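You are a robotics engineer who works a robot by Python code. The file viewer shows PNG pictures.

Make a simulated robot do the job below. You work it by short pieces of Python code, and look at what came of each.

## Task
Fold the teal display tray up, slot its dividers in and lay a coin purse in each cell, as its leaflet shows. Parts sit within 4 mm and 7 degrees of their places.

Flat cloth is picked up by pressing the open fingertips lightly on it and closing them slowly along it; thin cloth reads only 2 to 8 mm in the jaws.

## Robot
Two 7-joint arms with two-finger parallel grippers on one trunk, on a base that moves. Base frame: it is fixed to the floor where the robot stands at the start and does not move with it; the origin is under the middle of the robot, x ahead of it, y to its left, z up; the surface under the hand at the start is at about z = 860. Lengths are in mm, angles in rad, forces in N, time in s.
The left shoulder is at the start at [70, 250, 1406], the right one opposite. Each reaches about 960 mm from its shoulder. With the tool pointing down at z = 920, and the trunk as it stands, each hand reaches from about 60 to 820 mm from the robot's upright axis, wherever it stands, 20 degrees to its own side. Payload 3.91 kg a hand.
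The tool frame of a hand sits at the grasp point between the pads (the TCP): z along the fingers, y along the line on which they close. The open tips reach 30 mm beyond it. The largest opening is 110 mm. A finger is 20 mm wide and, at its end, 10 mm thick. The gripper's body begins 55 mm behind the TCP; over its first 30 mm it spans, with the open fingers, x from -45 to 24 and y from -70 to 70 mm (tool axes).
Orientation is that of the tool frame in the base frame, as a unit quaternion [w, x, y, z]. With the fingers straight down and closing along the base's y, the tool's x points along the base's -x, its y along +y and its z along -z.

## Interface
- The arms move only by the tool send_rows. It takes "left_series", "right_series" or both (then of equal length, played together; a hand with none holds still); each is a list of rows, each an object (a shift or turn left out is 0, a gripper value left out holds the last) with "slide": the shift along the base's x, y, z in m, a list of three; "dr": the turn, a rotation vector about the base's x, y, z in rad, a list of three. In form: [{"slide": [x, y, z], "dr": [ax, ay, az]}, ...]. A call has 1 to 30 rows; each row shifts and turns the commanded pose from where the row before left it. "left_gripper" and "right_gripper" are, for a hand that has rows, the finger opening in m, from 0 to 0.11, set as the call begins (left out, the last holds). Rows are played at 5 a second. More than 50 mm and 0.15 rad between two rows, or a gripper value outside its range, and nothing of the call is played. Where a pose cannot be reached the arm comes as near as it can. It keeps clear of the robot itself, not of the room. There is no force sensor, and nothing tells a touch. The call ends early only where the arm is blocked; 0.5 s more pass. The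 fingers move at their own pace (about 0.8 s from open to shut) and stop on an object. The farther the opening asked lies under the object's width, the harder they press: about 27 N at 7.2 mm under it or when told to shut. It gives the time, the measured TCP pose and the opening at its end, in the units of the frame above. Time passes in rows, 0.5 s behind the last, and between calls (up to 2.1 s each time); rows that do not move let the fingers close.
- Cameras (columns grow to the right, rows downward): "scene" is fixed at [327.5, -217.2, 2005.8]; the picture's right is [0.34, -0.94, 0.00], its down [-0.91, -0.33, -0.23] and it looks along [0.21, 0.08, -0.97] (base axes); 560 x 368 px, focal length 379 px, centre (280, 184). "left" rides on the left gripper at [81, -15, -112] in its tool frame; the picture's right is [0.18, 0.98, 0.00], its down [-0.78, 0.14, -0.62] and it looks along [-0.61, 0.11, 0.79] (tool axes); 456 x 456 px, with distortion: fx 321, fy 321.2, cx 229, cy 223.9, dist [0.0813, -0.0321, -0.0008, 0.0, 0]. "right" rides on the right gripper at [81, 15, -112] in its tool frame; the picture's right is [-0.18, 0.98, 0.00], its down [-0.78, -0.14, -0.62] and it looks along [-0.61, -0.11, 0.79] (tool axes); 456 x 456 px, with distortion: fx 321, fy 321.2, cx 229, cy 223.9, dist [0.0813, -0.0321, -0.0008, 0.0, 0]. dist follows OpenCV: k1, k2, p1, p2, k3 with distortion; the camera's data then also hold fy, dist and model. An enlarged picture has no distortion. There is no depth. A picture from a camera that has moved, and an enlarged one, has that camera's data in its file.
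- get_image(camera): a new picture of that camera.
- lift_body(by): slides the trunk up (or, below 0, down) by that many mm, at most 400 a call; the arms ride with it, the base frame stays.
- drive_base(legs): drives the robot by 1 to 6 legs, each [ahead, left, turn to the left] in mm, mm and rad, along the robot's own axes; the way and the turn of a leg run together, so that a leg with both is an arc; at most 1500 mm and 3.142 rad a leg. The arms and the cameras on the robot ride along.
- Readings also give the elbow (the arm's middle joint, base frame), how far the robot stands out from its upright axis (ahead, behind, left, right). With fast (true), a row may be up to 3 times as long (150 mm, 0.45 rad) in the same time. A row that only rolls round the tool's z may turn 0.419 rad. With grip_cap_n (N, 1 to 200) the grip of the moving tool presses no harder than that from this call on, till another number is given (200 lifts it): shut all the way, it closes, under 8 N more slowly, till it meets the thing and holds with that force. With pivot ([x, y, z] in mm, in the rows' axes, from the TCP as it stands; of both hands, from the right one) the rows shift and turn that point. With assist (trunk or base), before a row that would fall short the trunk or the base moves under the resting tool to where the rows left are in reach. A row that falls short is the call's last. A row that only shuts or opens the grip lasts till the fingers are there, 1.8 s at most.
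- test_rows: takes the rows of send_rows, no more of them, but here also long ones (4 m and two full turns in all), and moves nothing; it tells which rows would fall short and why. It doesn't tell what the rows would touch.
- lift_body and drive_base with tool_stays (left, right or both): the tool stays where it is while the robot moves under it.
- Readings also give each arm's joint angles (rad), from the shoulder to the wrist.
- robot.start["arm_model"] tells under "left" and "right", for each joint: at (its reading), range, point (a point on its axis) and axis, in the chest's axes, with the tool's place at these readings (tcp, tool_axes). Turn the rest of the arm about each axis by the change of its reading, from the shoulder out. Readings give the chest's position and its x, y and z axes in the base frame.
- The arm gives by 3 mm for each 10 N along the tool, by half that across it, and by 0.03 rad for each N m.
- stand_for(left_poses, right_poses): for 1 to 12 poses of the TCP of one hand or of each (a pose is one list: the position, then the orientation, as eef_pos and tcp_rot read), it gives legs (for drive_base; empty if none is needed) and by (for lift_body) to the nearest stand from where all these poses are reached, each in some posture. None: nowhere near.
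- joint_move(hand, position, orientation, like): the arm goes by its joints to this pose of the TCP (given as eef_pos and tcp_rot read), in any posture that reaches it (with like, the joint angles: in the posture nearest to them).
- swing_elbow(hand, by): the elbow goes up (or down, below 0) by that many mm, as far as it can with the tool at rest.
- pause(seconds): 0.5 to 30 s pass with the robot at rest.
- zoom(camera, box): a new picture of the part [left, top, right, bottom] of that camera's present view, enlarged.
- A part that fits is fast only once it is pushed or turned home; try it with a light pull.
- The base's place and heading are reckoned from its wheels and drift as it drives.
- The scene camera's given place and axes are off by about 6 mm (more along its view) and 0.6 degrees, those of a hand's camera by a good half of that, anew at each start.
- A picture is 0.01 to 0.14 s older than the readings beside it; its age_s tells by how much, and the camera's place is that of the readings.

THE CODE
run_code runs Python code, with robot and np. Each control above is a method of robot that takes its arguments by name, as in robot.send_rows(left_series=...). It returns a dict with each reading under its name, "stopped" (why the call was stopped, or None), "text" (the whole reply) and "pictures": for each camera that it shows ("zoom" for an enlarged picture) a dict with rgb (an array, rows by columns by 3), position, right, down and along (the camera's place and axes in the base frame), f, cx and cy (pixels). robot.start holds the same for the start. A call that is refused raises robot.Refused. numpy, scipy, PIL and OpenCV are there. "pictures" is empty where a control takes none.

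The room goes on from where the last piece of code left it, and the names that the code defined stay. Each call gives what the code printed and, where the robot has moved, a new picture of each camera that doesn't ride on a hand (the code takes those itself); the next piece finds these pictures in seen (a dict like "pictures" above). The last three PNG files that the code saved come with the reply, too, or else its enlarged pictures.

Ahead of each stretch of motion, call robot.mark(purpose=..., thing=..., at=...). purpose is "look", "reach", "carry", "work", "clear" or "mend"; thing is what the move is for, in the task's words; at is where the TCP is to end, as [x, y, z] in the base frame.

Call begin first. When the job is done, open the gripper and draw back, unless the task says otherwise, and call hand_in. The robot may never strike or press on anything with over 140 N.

Request:
begin()

```text
The code runs in /workdir/runs/start0.
time_s: 0.0
left_eef_pos: [670.2, 220.5, 1073.6]
left_tcp_rot: [-0.001, 0.0, 1.0, 0.0]
left_opening: 110.0
left_joint angles: [0.7, -0.279, 0.288, 1.408, -0.44, -2.014, -0.251]
left_elbow: [333.4, 144.2, 1122.6]
right_eef_pos: [436.0, -316.7, 1135.7]
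right_tcp_rot: [-0.001, 0.0, 1.0, 0.001]
right_opening: 110.0
right_joint angles: [0.599, 1.049, -0.667, 2.229, -1.916, 1.824, -2.217]
right_elbow: [202.0, -592.9, 1239.4]
trunk travel left (down, up): [-841.0, 99.0]
robot x, y, heading: [-3.0, 0.5, 0.0]
stands out: [722.0, 290.0, 322.0, 677.0]
chest position: [4.4, -1.1, 1405.7]
chest axes: [[1.0, 0.0, -0.0035], [0.0, 1.0, 0.0014], [0.0035, -0.0014, 1.0]]
at 0 s; pictures: scene
```

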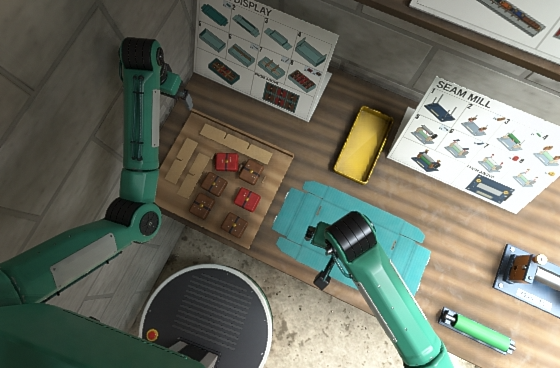

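```python
from PIL import Image
import json
def save(p,name):
    Image.fromarray(np.asarray(p['rgb']).astype(np.uint8)).save(name)
print(robot.start.keys())
r=robot.zoom(camera='scene',box=[190,0,340,125]); 
print(r['text'])
p=r['pictures']['zoom']; print(p['rgb'].shape, {k:v for k,v in p.items() if k!='rgb'})
save(p,'leaf.png')
r=robot.zoom(camera='scene',box=[150,105,300,255]); save(r['pictures']['zoom'],'parts.png')
r=robot.zoom(camera='scene',box=[265,165,445,305]); save(r['pictures']['zoom'],'blank.png')
print(robot.start['arm_model'])
```

```text
dict_keys(['stopped', 'text', 'time_s', 'left_eef_pos', 'left_tcp_rot', 'left_opening', 'left_joint angles', 'left_elbow', 'right_eef_pos', 'right_tcp_rot', 'right_opening', 'right_joint angles', 'right_elbow', 'trunk travel left (down, up)', 'robot x, y, heading', 'stands out', 'chest position', 'chest axes', 'pictures', 'arm_model'])
2.94 times; it has an f, cx and cy of its own
(368, 560, 3) {'position': array([ 327.5, -217.2, 2005.8]), 'right': array([ 0.3426, -0.9395,  0.    ]), 'down': array([-0.9149, -0.3336, -0.2274]), 'along': array([ 0.2136,  0.0779, -0.9738]), 'f': 1116.6, 'cx': 324.2, 'cy': 541.7, 'age_s': 0.079}
{'left': {'at': [0.69935, -0.27995, 0.2885, 1.40831, -0.44017, -2.01376, -0.25115], 'range': [[-1.15192, 2.96706], [-0.40143, 2.56563], [-2.56563, 2.56563], [0.03491, 2.51327], [-2.86234, 2.86234], [-2.00713, 2.00713], [-3.00197, 3.00197]], 'point': [[65.0, 176.3, 0.3], [65.0, 251.9, 0.2], [139.6, 218.6, -87.7], [329.2, 146.5, -281.8], [442.2, 166.9, -246.7], [661.7, 223.7, -137.7], [662.0, 223.6, -192.7]], 'axis': [[0.0, -1.0, 0.0014], [0.763, 0.0009, 0.6464], [-0.6213, 0.2773, 0.7329], [0.0459, -0.9208, 0.3873], [-0.8724, -0.2258, -0.4334], [0.2489, -0.9685, 0.0036], [-0.0061, 0.0021, 1.0]], 'slides':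 [False, False, False, False, False, False, False], 'tcp': [662.9, 223.3, -327.7], 'tool_axes': [[-1.0, -0.0004, -0.0061], [-0.0003, 1.0, -0.0021], [0.0061, -0.0021, -1.0]]}, 'right': {'at': [0.59865, 1.04912, -0.66654, 2.22791, -1.91655, 1.82369, -2.21639], 'range': [[-1.15192, 2.96706], [-0.40143, 2.56563], [-2.56563, 2.56563], [0.03491, 2.51327], [-2.86234, 2.86234], [-2.00713, 2.00713], [-3.00197, 3.00197]], 'point': [[65.0, -172.5, 0.8], [65.0, -248.1, 0.9], [98.9, -352.2, -48.2], [197.0, -588.9, -162.8], [281.8, -507.3, -139.4], [427.9, -312.6, -75.9], [428.3, -312.7, -130.9]], 'axis': [[0.0, -1.0, 0.0014], [-0.8241, -0.0008, -0.5664], [0.2823, -0.8676, -0.4095], [0.1236, -0.3904, 0.9123], [0.5808, 0.7739, 0.2525], [-0.7989, 0.6015, -0.0059], [0.0061, -0.0017, -1.0]], 'slides': [False, False, False, False, False, False, False], 'tcp': [429.1, -312.9, -265.9], 'tool_axes': [[-1.0, -0.0002, -0.0061], [-0.0002, 1.0, -0.0017], [0.0061, -0.0017, -1.0]]}}
at 0 s; pictures: leaf.png, parts.png, blank.png
```

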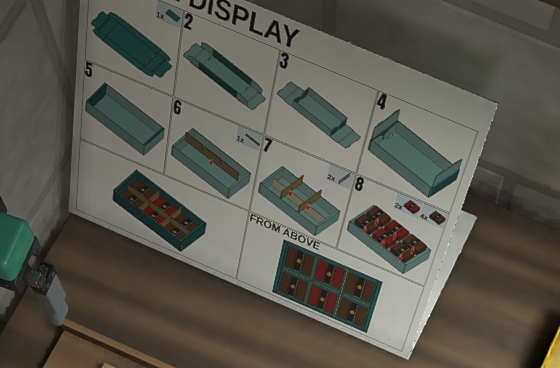

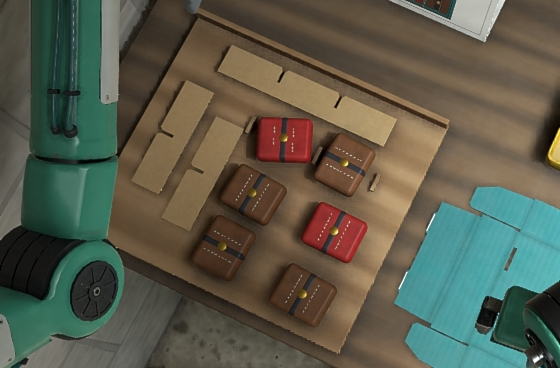

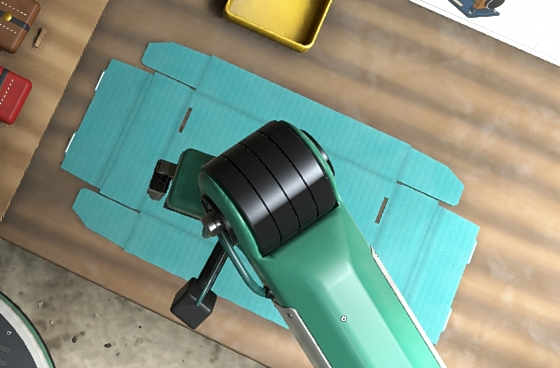

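```python
def zs(cam,box,name):
    r=robot.zoom(camera=cam,box=box); p=r['pictures']['zoom']; save(p,name); return p
def gi(cam,name=None):
    r=robot.get_image(camera=cam); p=r['pictures'][cam]
    if name: save(p,name)
    return p
a=zs('scene',[190,0,270,55],'l1.png')
b=zs('scene',[250,20,340,80],'l2.png')
c=zs('scene',[190,45,300,120],'l3.png')
```

```text
at 0 s; pictures: l1.png, l2.png, l3.png
```

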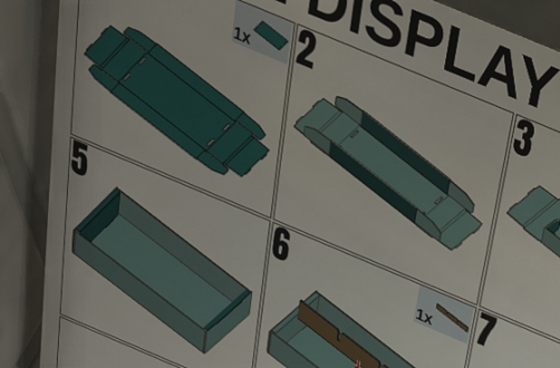

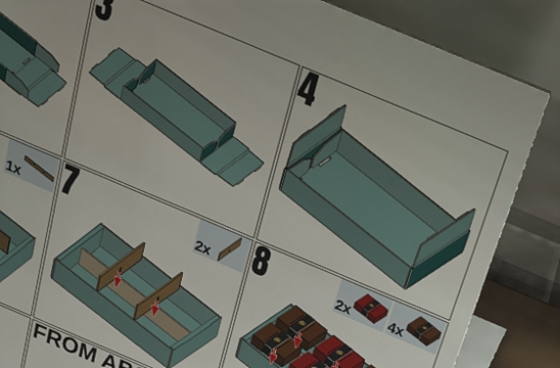

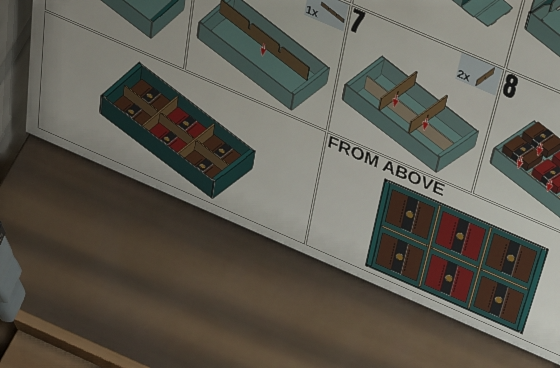

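```python
pl=gi('left','L.png'); pr=gi('right','R.png')
print({k:v for k,v in pl.items() if k!='rgb'})
print({k:v for k,v in pr.items() if k!='rgb'})
```

```text
{'position': array([ 589.5,  204.9, 1184.4]), 'right': array([-1.788e-01,  9.838e-01,  6.000e-04]), 'down': array([0.776 , 0.1407, 0.6147]), 'along': array([ 0.6048,  0.1105, -0.7887]), 'f': 321.0, 'cx': 229.0, 'cy': 223.9, 'fy': 321.2, 'dist': array([ 0.0813, -0.0321, -0.0008,  0.    ,  0.    ]), 'model': 'radial', 'age_s': 0.078}
{'position': array([ 355.6, -299.3, 1246.1]), 'right': array([1.778e-01, 9.840e-01, 4.000e-04]), 'down': array([ 0.7762, -0.1405,  0.6145]), 'along': array([ 0.6048, -0.1089, -0.7889]), 'f': 321.0, 'cx': 229.0, 'cy': 223.9, 'fy': 321.2, 'dist': array([ 0.0813, -0.0321, -0.0008,  0.    ,  0.    ]), 'model': 'radial', 'age_s': 0.068}
at 0 s; pictures: L.png, R.png
```

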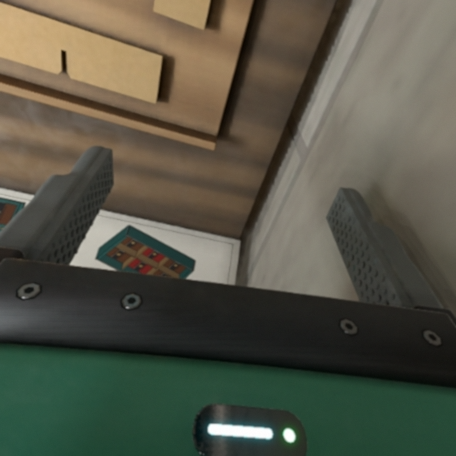

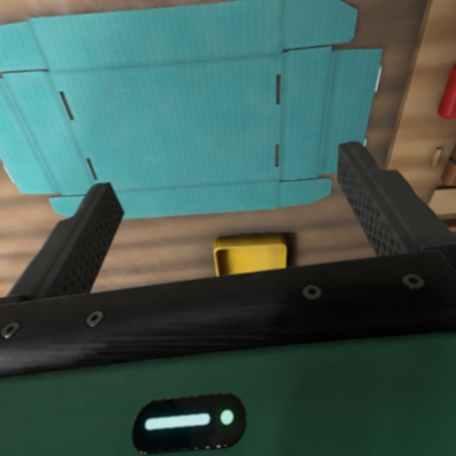

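```python
import cv2
from scipy.spatial.transform import Rotation as Rot
def camR(p): return np.array([p['right'],p['down'],p['along']],float)
def proj(p,P):
    P=np.asarray(P,float); q=(P-np.asarray(p['position']))@camR(p).T
    x=q[...,0]/q[...,2]; y=q[...,1]/q[...,2]
    if p.get('dist') is not None:
        k1,k2,p1,p2,k3=p['dist']; r2=x*x+y*y; r2c=np.minimum(r2,1.5)
        d=1+k1*r2c+k2*r2c**2+k3*r2c**3
        x,y=x*d+2*p1*x*y+p2*(r2+2*x*x), y*d+p1*(r2+2*y*y)+2*p2*x*y
    u=p['f']*x+p['cx']; v=p.get('fy',p['f'])*y+p['cy']
    u=np.where(q[...,2]>0,u,-1e4); v=np.where(q[...,2]>0,v,-1e4)
    return np.stack([u,v],-1)
def ray(p,uv):
    uv=np.asarray(uv,float)
    x=(uv[...,0]-p['cx'])/p['f']; y=(uv[...,1]-p['cy'])/p.get('fy',p['f'])
    if p.get('dist') is not None:
        k1,k2,p1,p2,k3=p['dist']; x0,y0=x.copy(),y.copy()
        for _ in range(20):
            r2=x*x+y*y; d=1+k1*r2+k2*r2**2+k3*r2**3
            x=(x0-(2*p1*x*y+p2*(r2+2*x*x)))/d; y=(y0-(p1*(r2+2*y*y)+2*p2*x*y))/d
    d=np.stack([x,y,np.ones_like(x)],-1)@np.linalg.inv(camR(p)).T
    return d/np.linalg.norm(d,axis=-1,keepdims=True)
def onz(p,uv,z):
    d=ray(p,uv); o=np.asarray(p['position']); t=(z-o[2])/d[...,2]
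    return o+d*t[...,None]
def tri(obs):
    A=np.zeros((3,3)); b=np.zeros(3)
    for p,uv in obs:
        d=ray(p,uv); M=np.eye(3)-np.outer(d,d); A+=M; b+=M@np.asarray(p['position'])
    X=np.linalg.solve(A,b)
    res=[np.linalg.norm(np.cross(X-np.asarray(p['position']),ray(p,uv))) for p,uv in obs]
    return X,res
def ortho(p,x0,x1,y0,y1,z,s=2.0,name=None,grid=50):
    # image up = +x, image left = +y
    H=int((x1-x0)*s); W=int((y1-y0)*s)
    X=x1-(np.arange(H))/s; Y=y1-(np.arange(W))/s
    P=np.stack([np.repeat(X[:,None],W,1),np.repeat(Y[None],H,0),np.full((H,W),z)],-1)
    uv=proj(p,P).astype(np.float32)
    im=cv2.remap(np.asarray(p['rgb']).astype(np.uint8),uv[...,0],uv[...,1],cv2.INTER_CUBIC)
    raw=im.copy()
    if grid:
        for x in np.arange(np.ceil(x0/grid)*grid,x1,grid):
            r=int((x1-x)*s); cv2.line(im,(0,r),(10,r),(255,255,0),1); cv2.putText(im,str(int(x)),(12,r+4),0,0.4,(255,255,0),1)
            for y in np.arange(np.ceil(y0/grid)*grid,y1,grid):
                c=int((y1-y)*s); cv2.drawMarker(im,(c,r),(255,255,0),cv2.MARKER_CROSS,5,1)
        for y in np.arange(np.ceil(y0/grid)*grid,y1,grid):
            c=int((y1-y)*s); cv2.line(im,(c,0),(c,10),(255,255,0),1); cv2.putText(im,str(int(y)),(c-14,22),0,0.4,(255,255,0),1)
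    if name: Image.fromarray(im).save(name)
    return raw
S0=gi('scene')
zb=zs('scene',[265,165,445,305],'t.png')
zp=zs('scene',[150,105,300,255],'t.png')
zr=zs('right',[0,0,456,240],'zr.png')
print({k:v for k,v in zr.items() if k!='rgb'})
ortho(zb,280,650,-650,-80,860,2,'o1.png')
ortho(pr,280,650,-650,-80,860,2,'o2.png')
ortho(zp,280,720,-180,260,865,2.2,'o3.png')
```

```text
{'position': array([ 355.6, -299.3, 1246.1]), 'right': array([1.778e-01, 9.840e-01, 4.000e-04]), 'down': array([ 0.7762, -0.1405,  0.6145]), 'along': array([ 0.6048, -0.1089, -0.7889]), 'f': 331.1, 'cx': 228.9, 'cy': 233.1, 'age_s': 0.068}
at 0 s; pictures: o1.png, o2.png, o3.png
```

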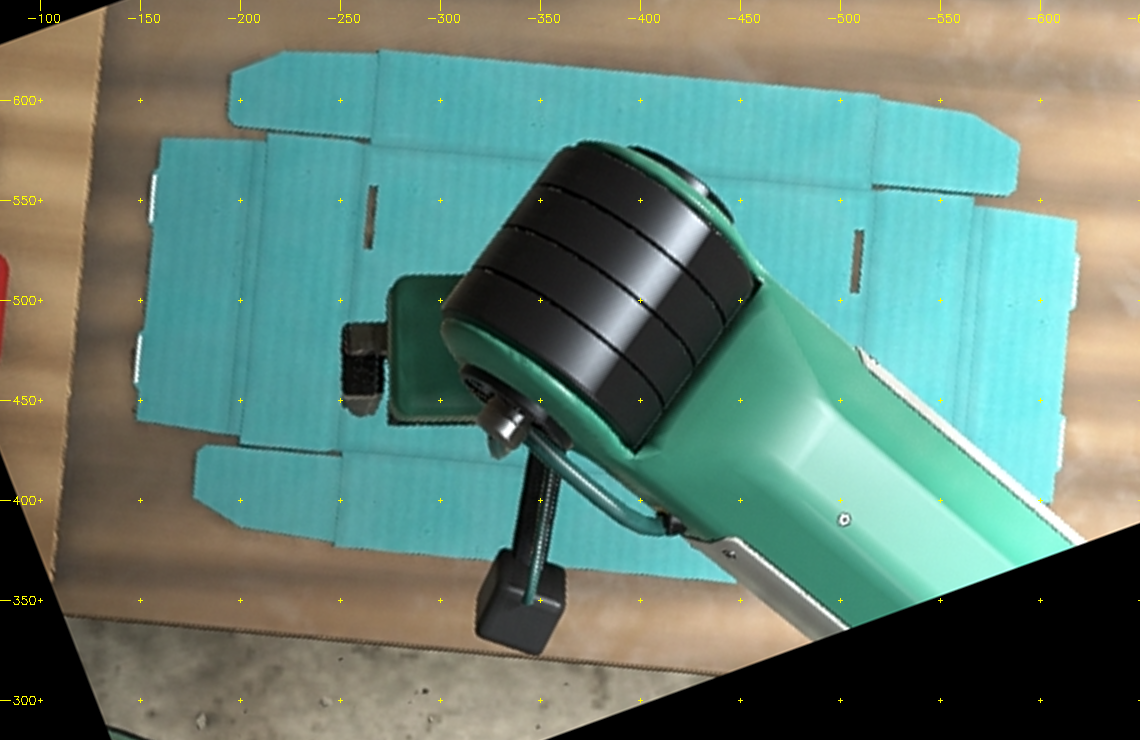

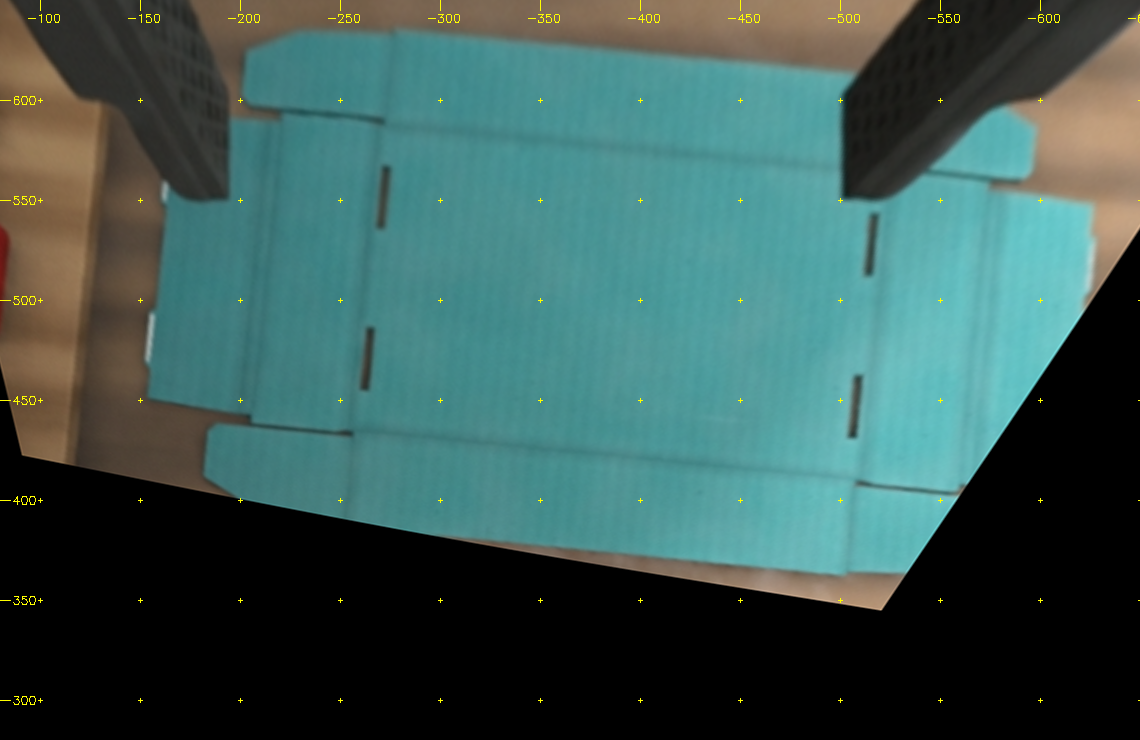

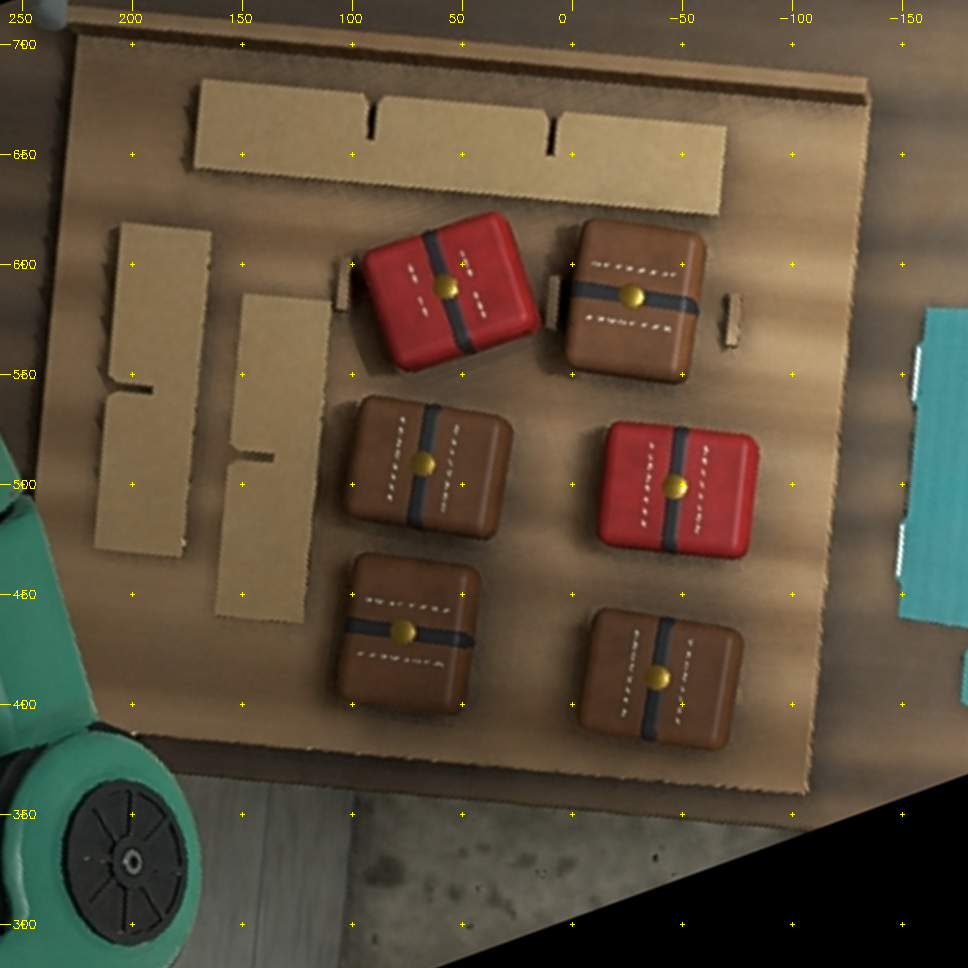

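```python
a=zs('scene',[190,110,283,171],'a.png')
b=zs('scene',[155,130,248,205],'b.png')
c=zs('left',[0,0,260,171],'c.png')
```

```text
at 0 s; pictures: a.png, b.png, c.png
```

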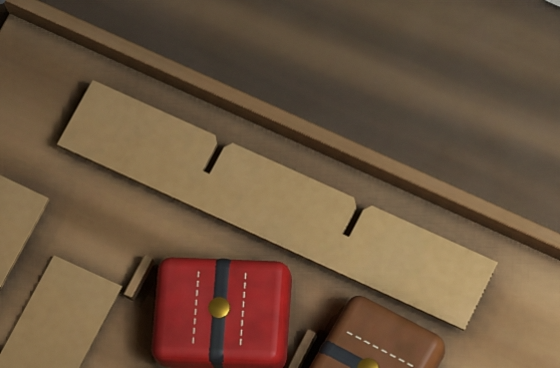

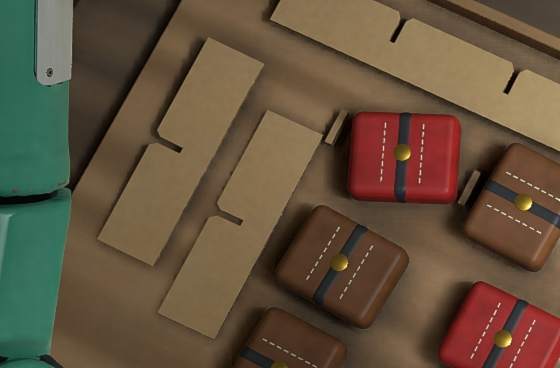

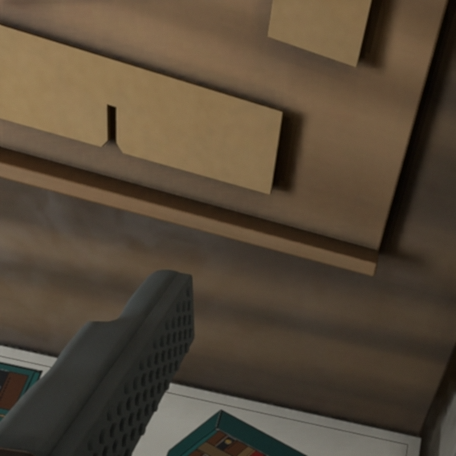

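```python
a=zs('scene',[250,70,320,116],'a.png')
b=zs('scene',[255,35,325,95],'b.png')
c=zs('scene',[225,10,295,60],'c.png')
for n in 'abc':
    im=Image.open(n+'.png'); im.resize((im.width*2,im.height*2),Image.LANCZOS).save(n+'.png')
```

```text
at 0 s; pictures: a.png, b.png, c.png
```

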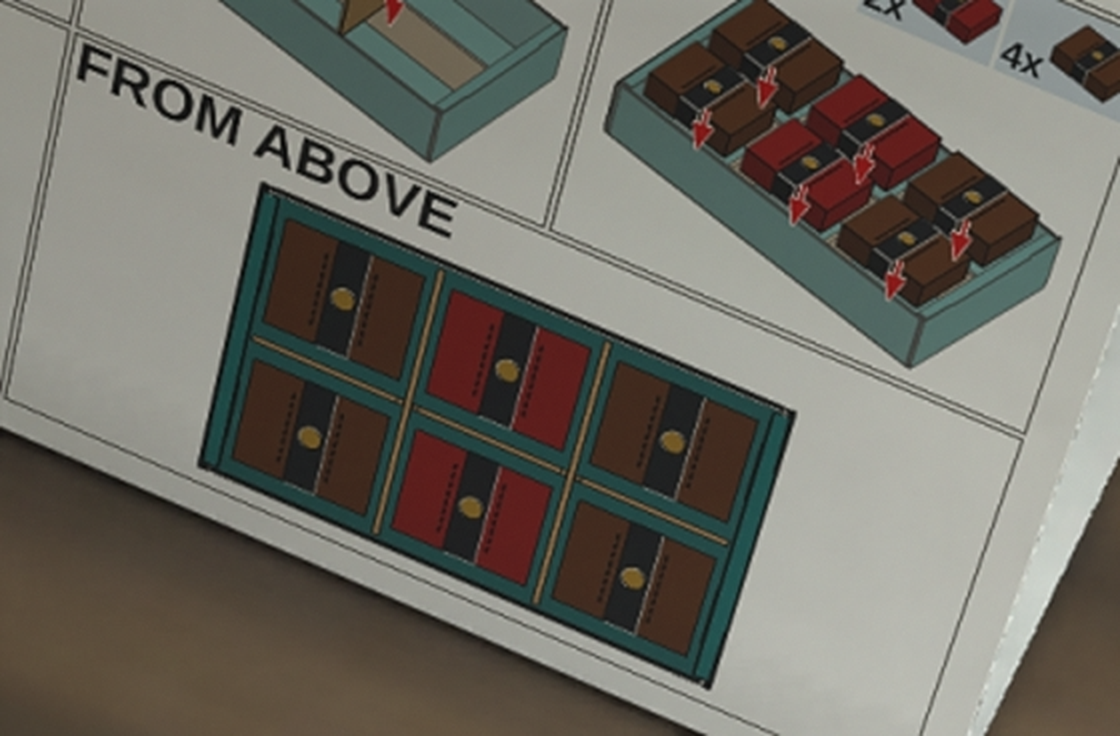

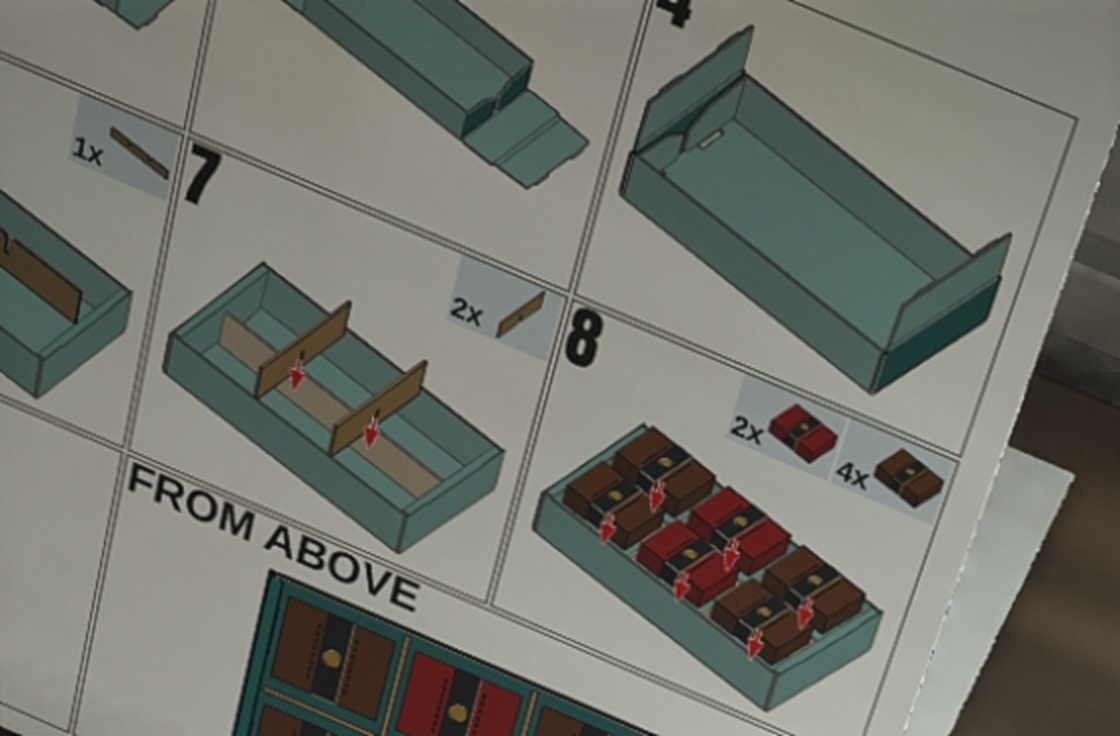

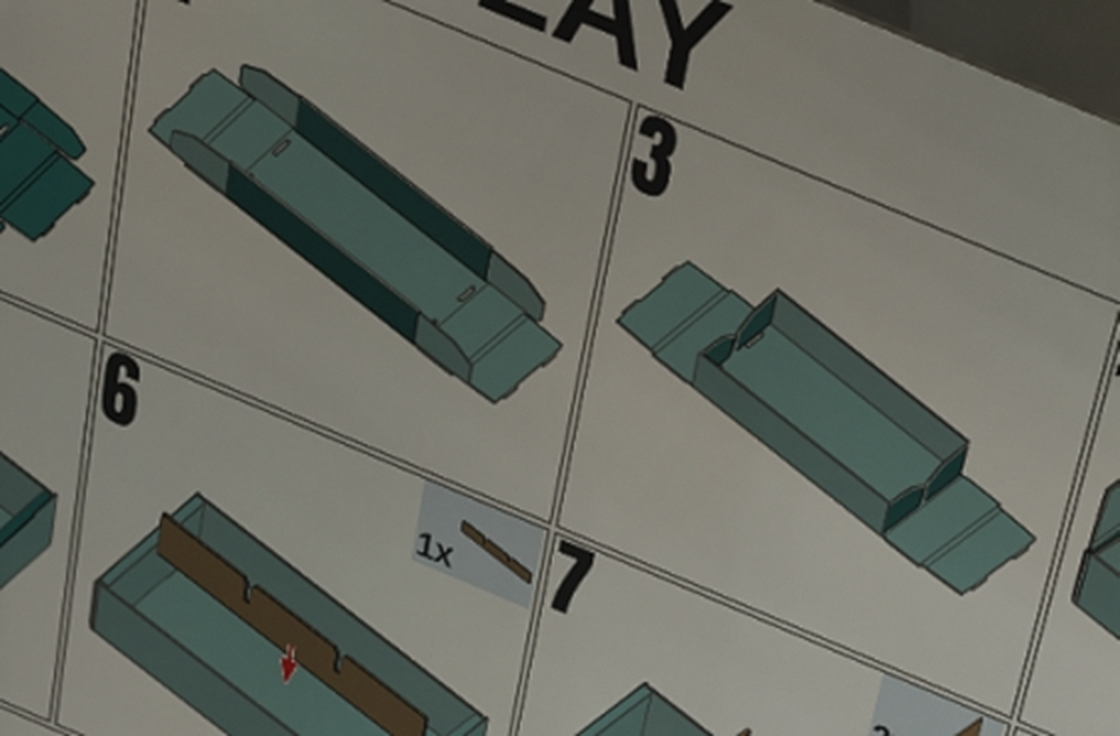

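```python
def big(p,name,k=2):
    im=Image.fromarray(np.asarray(p['rgb']).astype(np.uint8)); im.resize((int(im.width*k),int(im.height*k)),Image.LANCZOS).save(name)
R1=zs('right',[250,0,420,170],'a.png'); big(R1,'a.png')
R2=zs('right',[0,60,170,230],'b.png'); big(R2,'b.png')
R3=zs('right',[230,120,370,260],'c.png'); big(R3,'c.png')
```

```text
at 0 s; pictures: a.png, b.png, c.png
```

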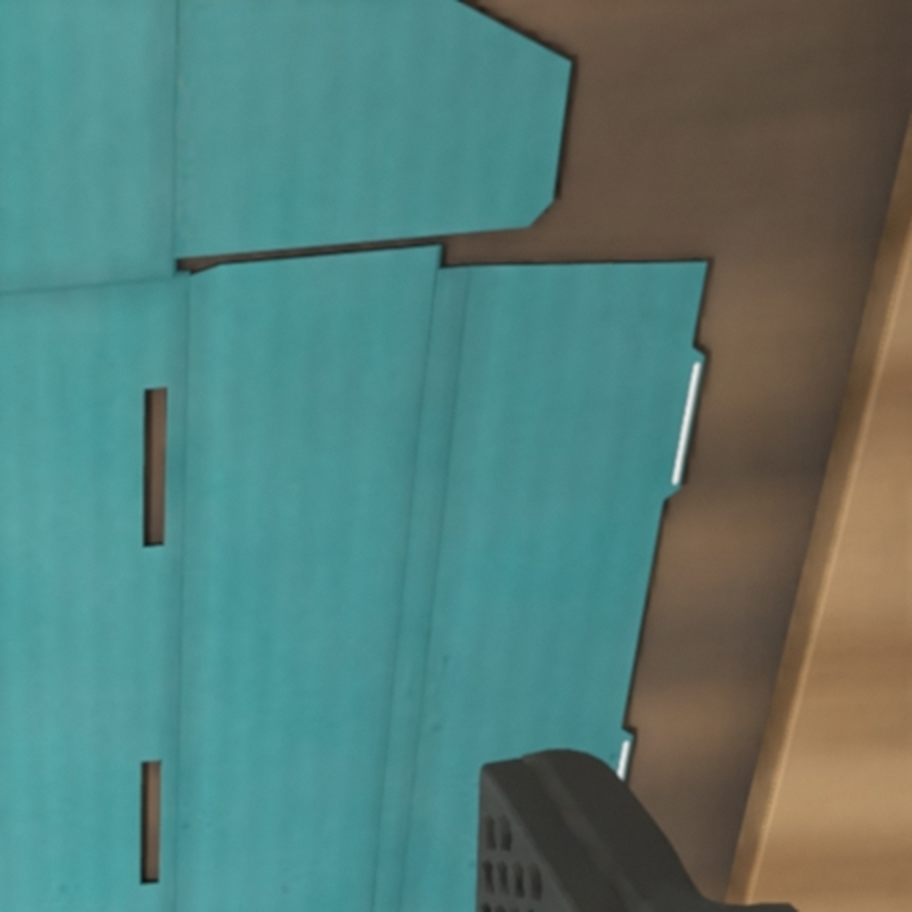

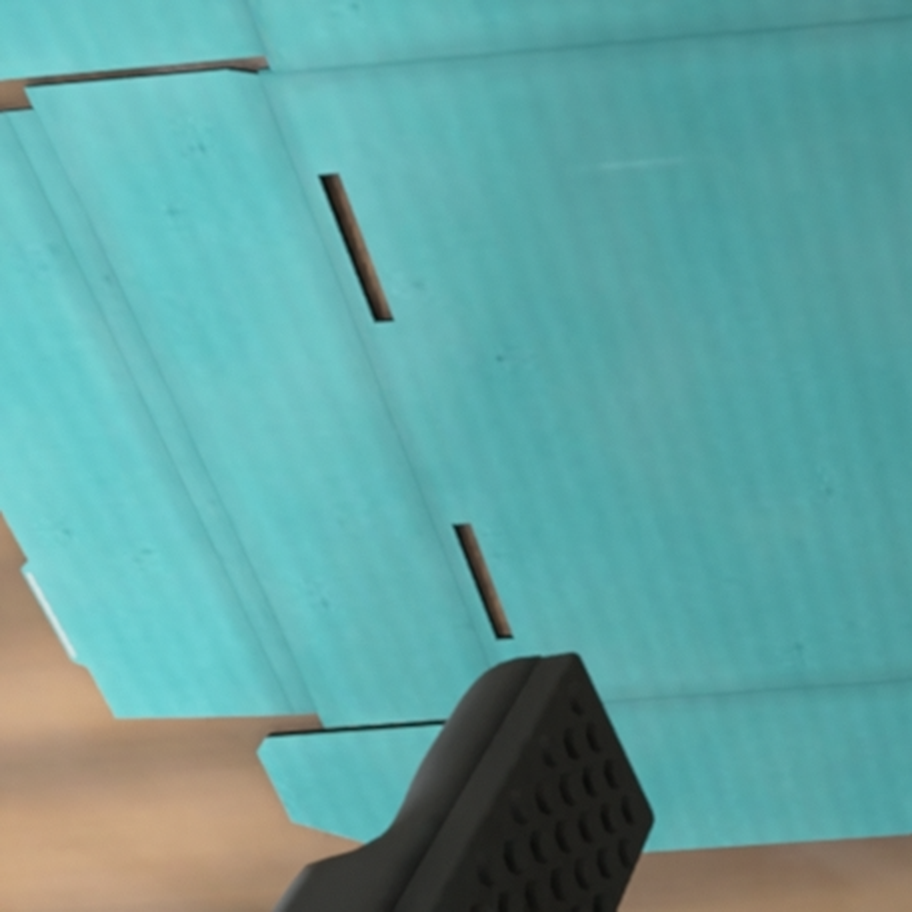

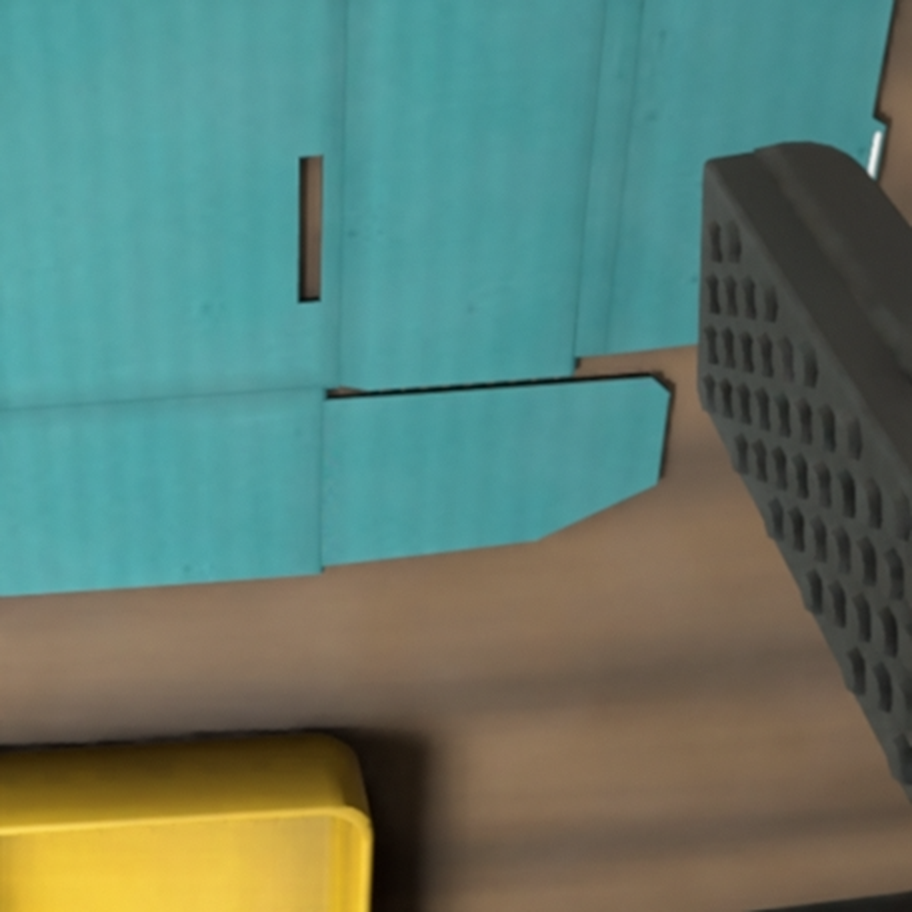

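```python
Z1=zs('scene',[265,175,358,236],'a.png'); big(Z1,'a.png')
Z2=zs('scene',[360,205,453,266],'b.png'); big(Z2,'b.png')
Z3=zs('scene',[255,215,348,276],'c.png'); big(Z3,'c.png')
```

```text
at 0 s; pictures: a.png, b.png, c.png
```

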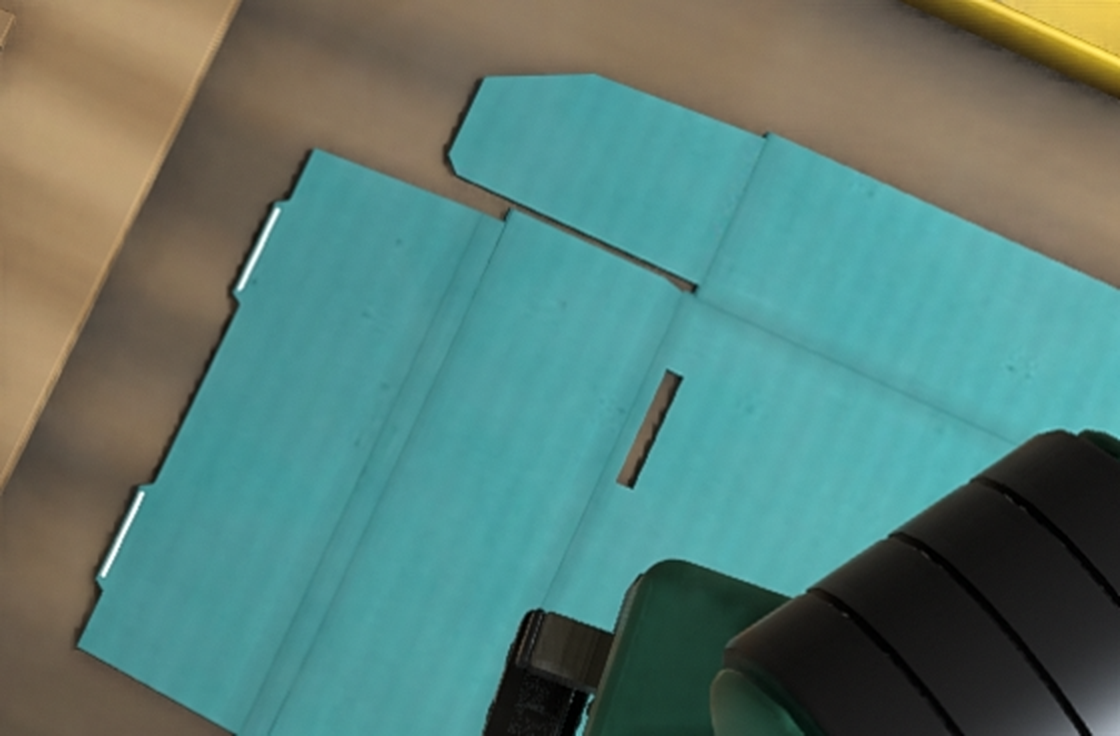

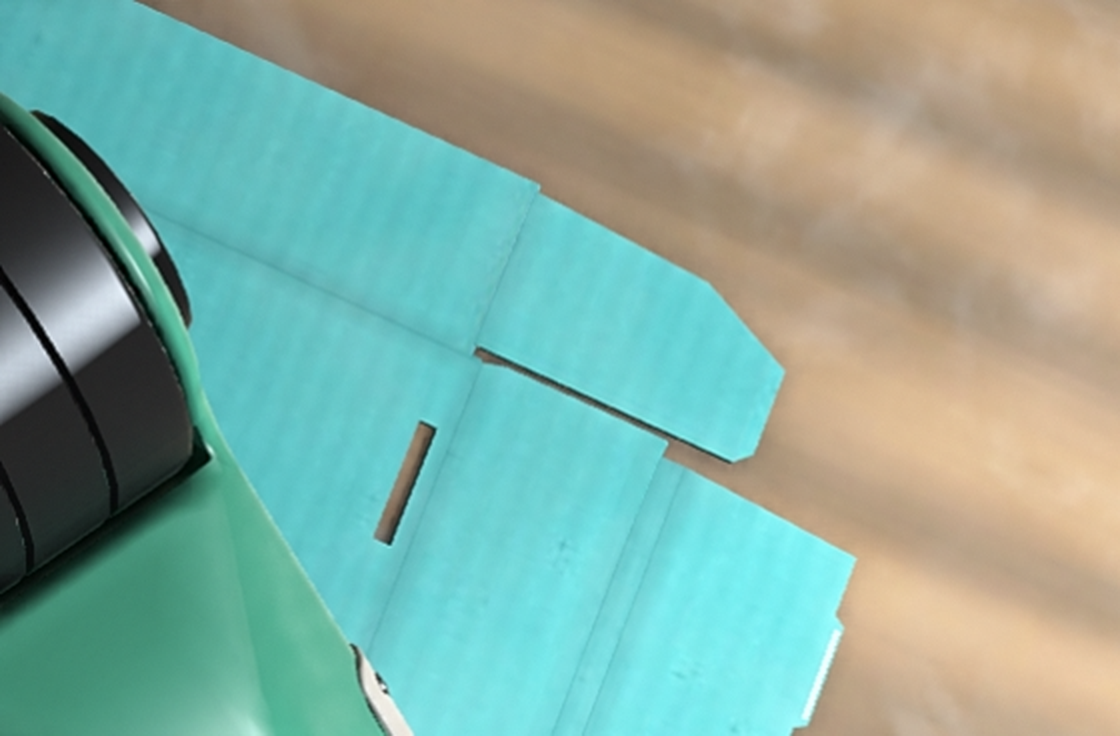

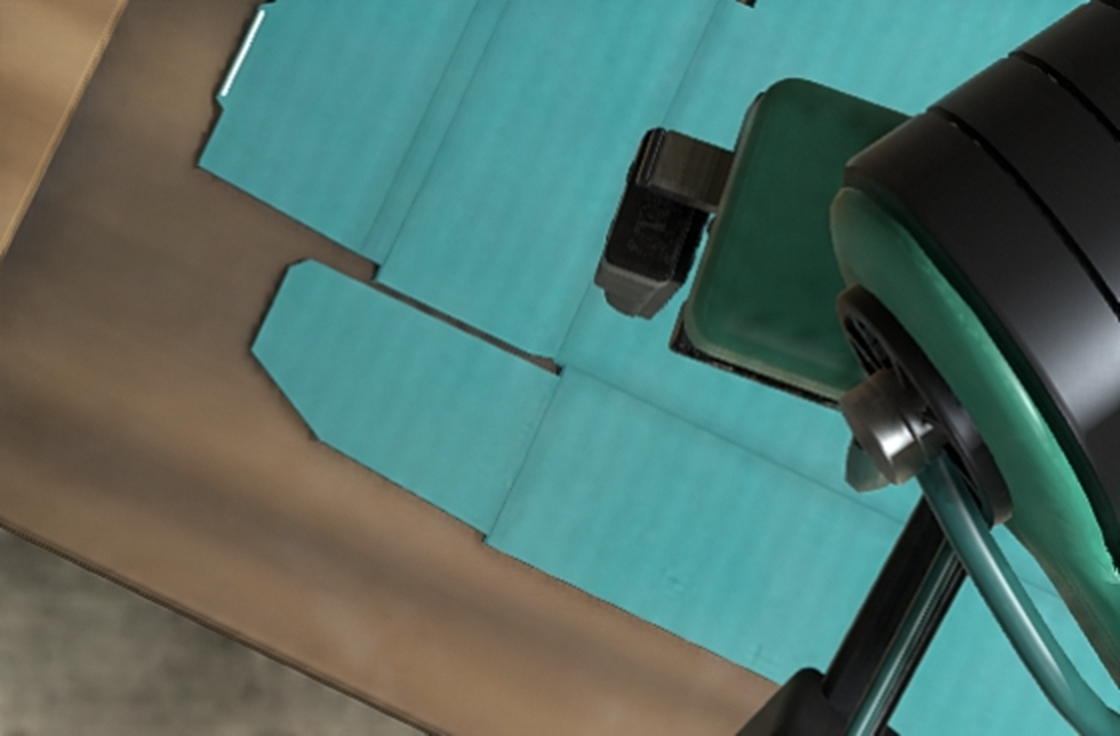

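```python
def q2R(q): return Rot.from_quat([q[1],q[2],q[3],q[0]]).as_matrix()
def R2q(R):
    q=Rot.from_matrix(R).as_quat(); return [q[3],q[0],q[1],q[2]]
st=robot.start
def pose(r,h): return np.array(r[h+'_eef_pos'],float), q2R(r[h+'_tcp_rot'])
def draw_pts(p,P,name,k=2,col=(255,0,0),lines=None):
    im=cv2.resize(np.asarray(p['rgb']).astype(np.uint8),None,fx=k,fy=k,interpolation=cv2.INTER_CUBIC)
    uv=proj(p,np.array(P))
    for u,v in uv: cv2.drawMarker(im,(int(round((u+.5)*k-.5)),int(round((v+.5)*k-.5))),col,cv2.MARKER_CROSS,7,1)
    Image.fromarray(im).save(name); return uv
F={}
for h,boxes in (('left',[[60,130,140,230],[310,170,400,270]]),('right',[[60,165,140,245],[320,125,400,205]])):
    t,R=pose(st,h); ims=[]
    for i,b in enumerate(boxes):
        p=zs(h,b,'t.png'); F[h,i]=p
        P=[t+R@np.array([sx*10,sy*y,z]) for sx in(-1,1) for sy in(-1,1) for y,z in((55,30),(65,30),(55,20),(55,10))]
        draw_pts(p,P,'t.png',k=1.5); ims.append(np.array(Image.open('t.png')))
    Image.fromarray(np.hstack(ims)).save('f_'+h+'.png')
r=robot.get_image(camera='left'); print(r.keys()); print(r['text'])
```

```text
dict_keys(['stopped', 'text', 'taken', 'pictures'])
taken
at 0 s; pictures: f_left.png, t.png, f_right.png
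```

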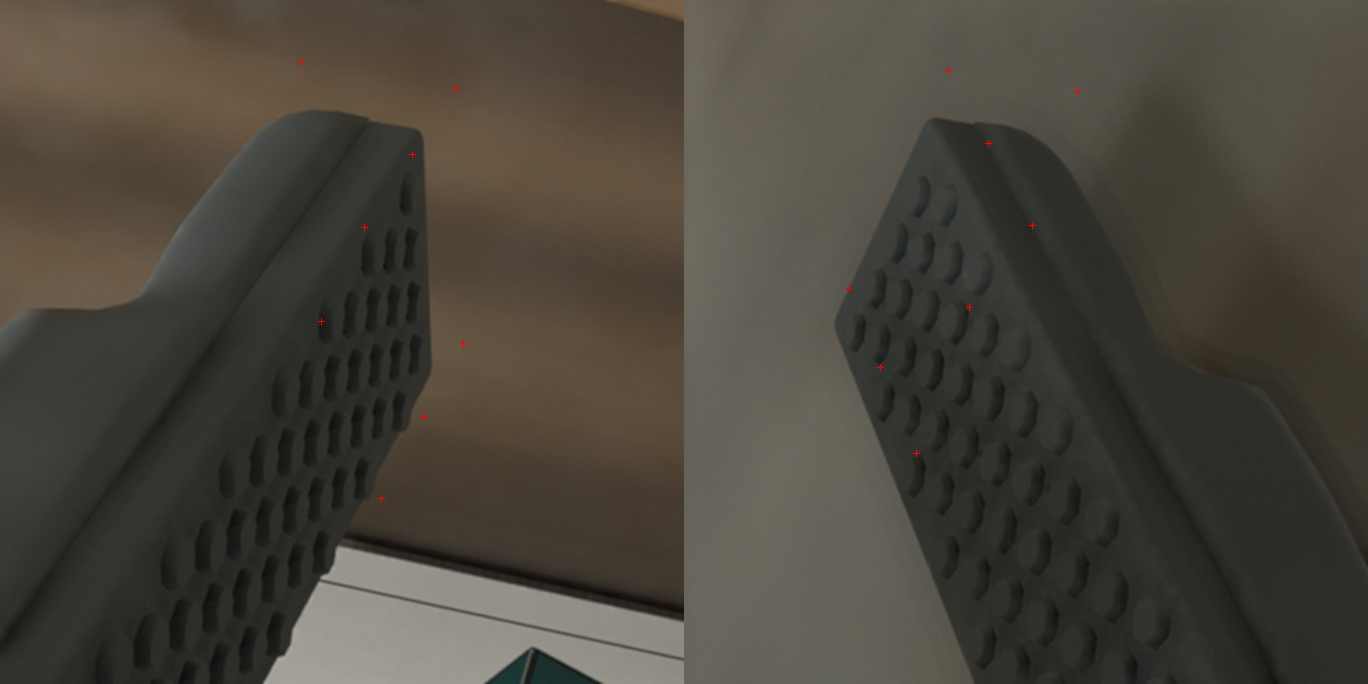

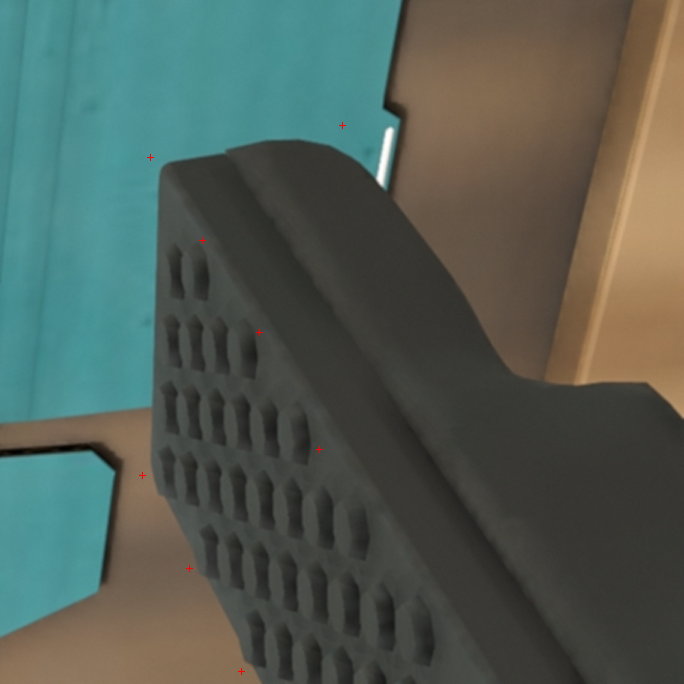

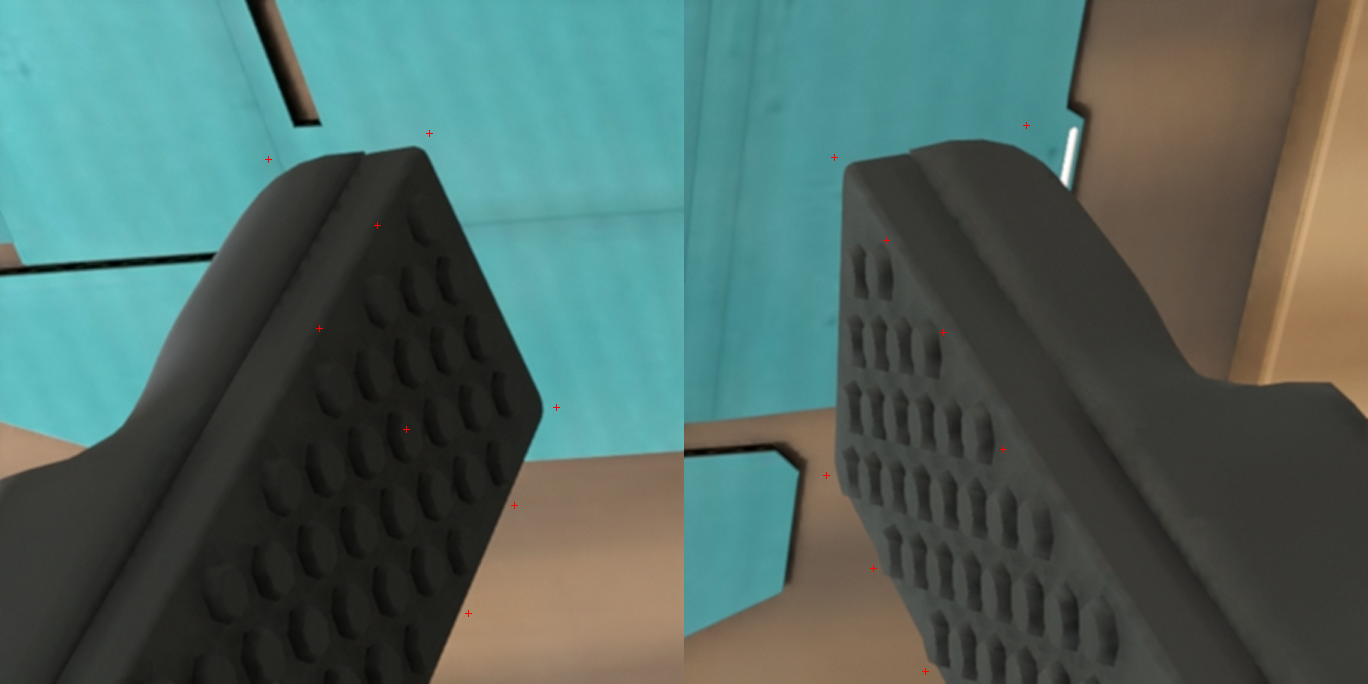

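```python
np.set_printoptions(precision=1,suppress=True,linewidth=160)
obsB={
'Z1':(Z1,{'tFL_a':(484,77),'tFL_b':(449,155),'tFL_c':(457,175),'tFL_s':(596,73),'wFL':(769,132),'tFL_r':(697,286),'sFL1':(667,369),'sFL2':(684,376),'sFL3':(633,490),'sFL4':(616,484),'eFL':(511,209),'fFL':(314,149),'fNL':(78,647),'gL1':(275,202),'gL2':(233,293),'gL3':(141,486),'gL4':(97,581),'crL':(545,606),'stripFL':(505,221),'strip2FL':(476,209)}),
'Z2':(Z2,{'wFR':(540,185),'tFR_s':(710,283),'tFR_a':(785,371),'tFR_b':(753,455),'tFR_c':(733,463),'tFR_r':(477,347),'sFR2':(421,421),'sFR1':(438,427),'sFR4':(391,546),'sFR3':(374,540),'eFR':(668,441),'fFR':(857,558),'crR':(373,645),'crF':(160,214)}),
'Z3':(Z3,{'fNL':(198,166),'eNL':(375,279),'tNL_c':(310,259),'tNL_b':(289,266),'tNL_a':(252,349),'tNL_s':(318,439),'wNL':(484,543),'tNL_r':(559,375),'crN':(880,512)}),
'R1':(R1,{'tNL_a':(571,61),'tNL_b':(554,200),'tNL_c':(531,227),'tNL_r':(176,259),'eNL':(441,245),'fNL':(708,262),'sNL2':(144,389),'sNL1':(167,387),'sNL4':(164,545),'sNL3':(143,547),'sFL3':(141,762),'sFL4':(161,760),'sFL1':(159,882),'sFL2':(140,884),'crN':(2,294),'crL':(181,650)}),
'R2':(R2,{'sNR1':(318,175),'sNR2':(339,173),'sNR3':(394,320),'sNR4':(374,322),'sFR4':(452,525),'sFR3':(470,523),'sFR2':(514,637),'sFR1':(497,639),'eNR':(25,87),'fFR':(115,718),'tFR_c':(268,736),'tFR_b':(257,752),'tFR_a':(293,822),'crN':(900,17),'crF':(900,681),'crR':(400,430)}),
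'R3':(R3,{'sFL3':(299,157),'sFL4':(323,155),'sFL1':(321,301),'sFL2':(298,303),'tFL_c':(655,377),'tFL_b':(669,392),'tFL_a':(659,484),'tFL_s':(540,540),'wFL':(323,573),'crF':(2,409)})}
W={}
for k,(p,d) in obsB.items():
    for n,uv in d.items(): W[k,n]=onz(p,np.array(uv)/2,862)
def toT(P,c,a):
    v=np.array([np.cos(a),np.sin(a)]); u=np.array([-np.sin(a),np.cos(a)]); d=P[:2]-c
    return np.array([d@u,d@v])
# frames
sl=lambda k,n: np.mean([W[k,n+str(i)] for i in (1,2,3,4)],0)
cR=(sl('R1','sNL')+sl('R1','sFL')+sl('R2','sNR')+sl('R2','sFR'))[:2]/4
d=(sl('R1','sNL')+sl('R1','sFL')-sl('R2','sNR')-sl('R2','sFR')); aR=np.arctan2(-d[0],d[1])
d=W['Z1','wFL']-W['Z2','wFR']; aS=np.arctan2(-d[0],d[1]); cS=(W['Z2','wFR']+W['Z3','wNL'])[:2]/2
print(cR,np.degrees(aR),cS,np.degrees(aS))
for (k,n),P in sorted(W.items(),key=lambda e:e[0][1]): print(n,k,toT(P,cS,aS) if k[0]=='Z' else toT(P,cR,aR))
```

```text
[ 499.  -388.6] -5.562029989520031 [ 489.4 -383.3] -5.173158922306335
crF Z2 [-41.9  76.8]
crF R2 [-25.9  76.6]
crF R3 [57.6 76.2]
crL Z1 [127.4 -11.4]
crL R1 [128.2  -1.2]
crN Z3 [ 40.6 -76.1]
crN R1 [ 91.6 -76.2]
crN R2 [  4.2 -76.5]
crR Z2 [-129.1    0.5]
crR R2 [-127.8    0.5]
eFL Z1 [177.   77.7]
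eFR Z2 [-177.2   78.1]
eNL Z3 [177.  -77.3]
eNL R1 [177.  -77.8]
eNR R2 [-177.   -78.1]
fFL Z1 [229.2  70.5]
fFR Z2 [-229.5   71. ]
fFR R2 [-230.1   71. ]
fNL Z1 [229.  -70.6]
fNL Z3 [229.  -70.7]
fNL R1 [229.3 -70.6]
gL1 Z1 [232.4  53.6]
gL2 Z1 [232.   27.6]
gL3 Z1 [232.1 -27.1]
gL4 Z1 [231.8 -53.6]
sFL1 Z1 [124.1  56.7]
sFL1 R1 [124.1  56.1]
sFL1 R3 [124.2  56.3]
sFL2 Z1 [119.5  56.9]
sFL2 R1 [119.5  56.3]
sFL2 R3 [119.5  56.3]
sFL3 Z1 [119.4  24.8]
sFL3 R1 [119.5  24.7]
sFL3 R3 [119.5  24.7]
sFL4 Z1 [123.9  24.4]
sFL4 R1 [124.1  24.6]
sFL4 R3 [124.2  24.6]
sFR1 Z2 [-124.3   57. ]
sFR1 R2 [-124.    56.3]
sFR2 Z2 [-119.9   56.6]
sFR2 R2 [-119.5   56.1]
sFR3 Z2 [-120.    24.3]
sFR3 R2 [-119.8   24.7]
sFR4 Z2 [-124.4   24.8]
sFR4 R2 [-124.2   24.9]
sNL1 R1 [124.3 -56.3]
sNL2 R1 [119.6 -56.3]
sNL3 R1 [119.7 -24.5]
sNL4 R1 [124.1 -24.6]
sNR1 R2 [-124.1  -56.3]
sNR2 R2 [-119.5  -56.3]
sNR3 R2 [-119.6  -24.7]
sNR4 R2 [-124.2  -24.7]
strip2FL Z1 [185.1  73.9]
stripFL Z1 [177.1  74.2]
tFL_a Z1 [197.5 106.4]
tFL_a R3 [197.5 106.4]
tFL_b Z1 [197.2  83.8]
tFL_b R3 [197.   83.5]
tFL_c Z1 [193.1  79.9]
tFL_c R3 [193.7  79.6]
tFL_r Z1 [125.8  79.6]
tFL_s Z1 [171.9 119.7]
tFL_s R3 [173.  119.1]
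tFR_a Z2 [-197.5  106.7]
tFR_a R2 [-197.7  107. ]
tFR_b Z2 [-197.5   83.8]
tFR_b R2 [-198.    84.3]
tFR_c Z2 [-193.7   79.9]
tFR_c R2 [-193.    79.7]
tFR_r Z2 [-125.9   79.6]
tFR_s Z2 [-172.9  119.4]
tNL_a Z3 [ 197.4 -106. ]
tNL_a R1 [ 197.5 -106.4]
tNL_b Z3 [197.8 -83.5]
tNL_b R1 [197.7 -83.8]
tNL_c Z3 [193.8 -79.7]
tNL_c R1 [194.  -79.5]
tNL_r Z3 [125.8 -79.3]
tNL_r R1 [125.7 -79.6]
tNL_s Z3 [ 173.2 -118.9]
wFL Z1 [125.3 124.3]
wFL R3 [125.5 124.1]
wFR Z2 [-125.6  124.3]
wNL Z3 [ 125.6 -124.3]
at 0 s; pictures: none, as the robot has not moved
```

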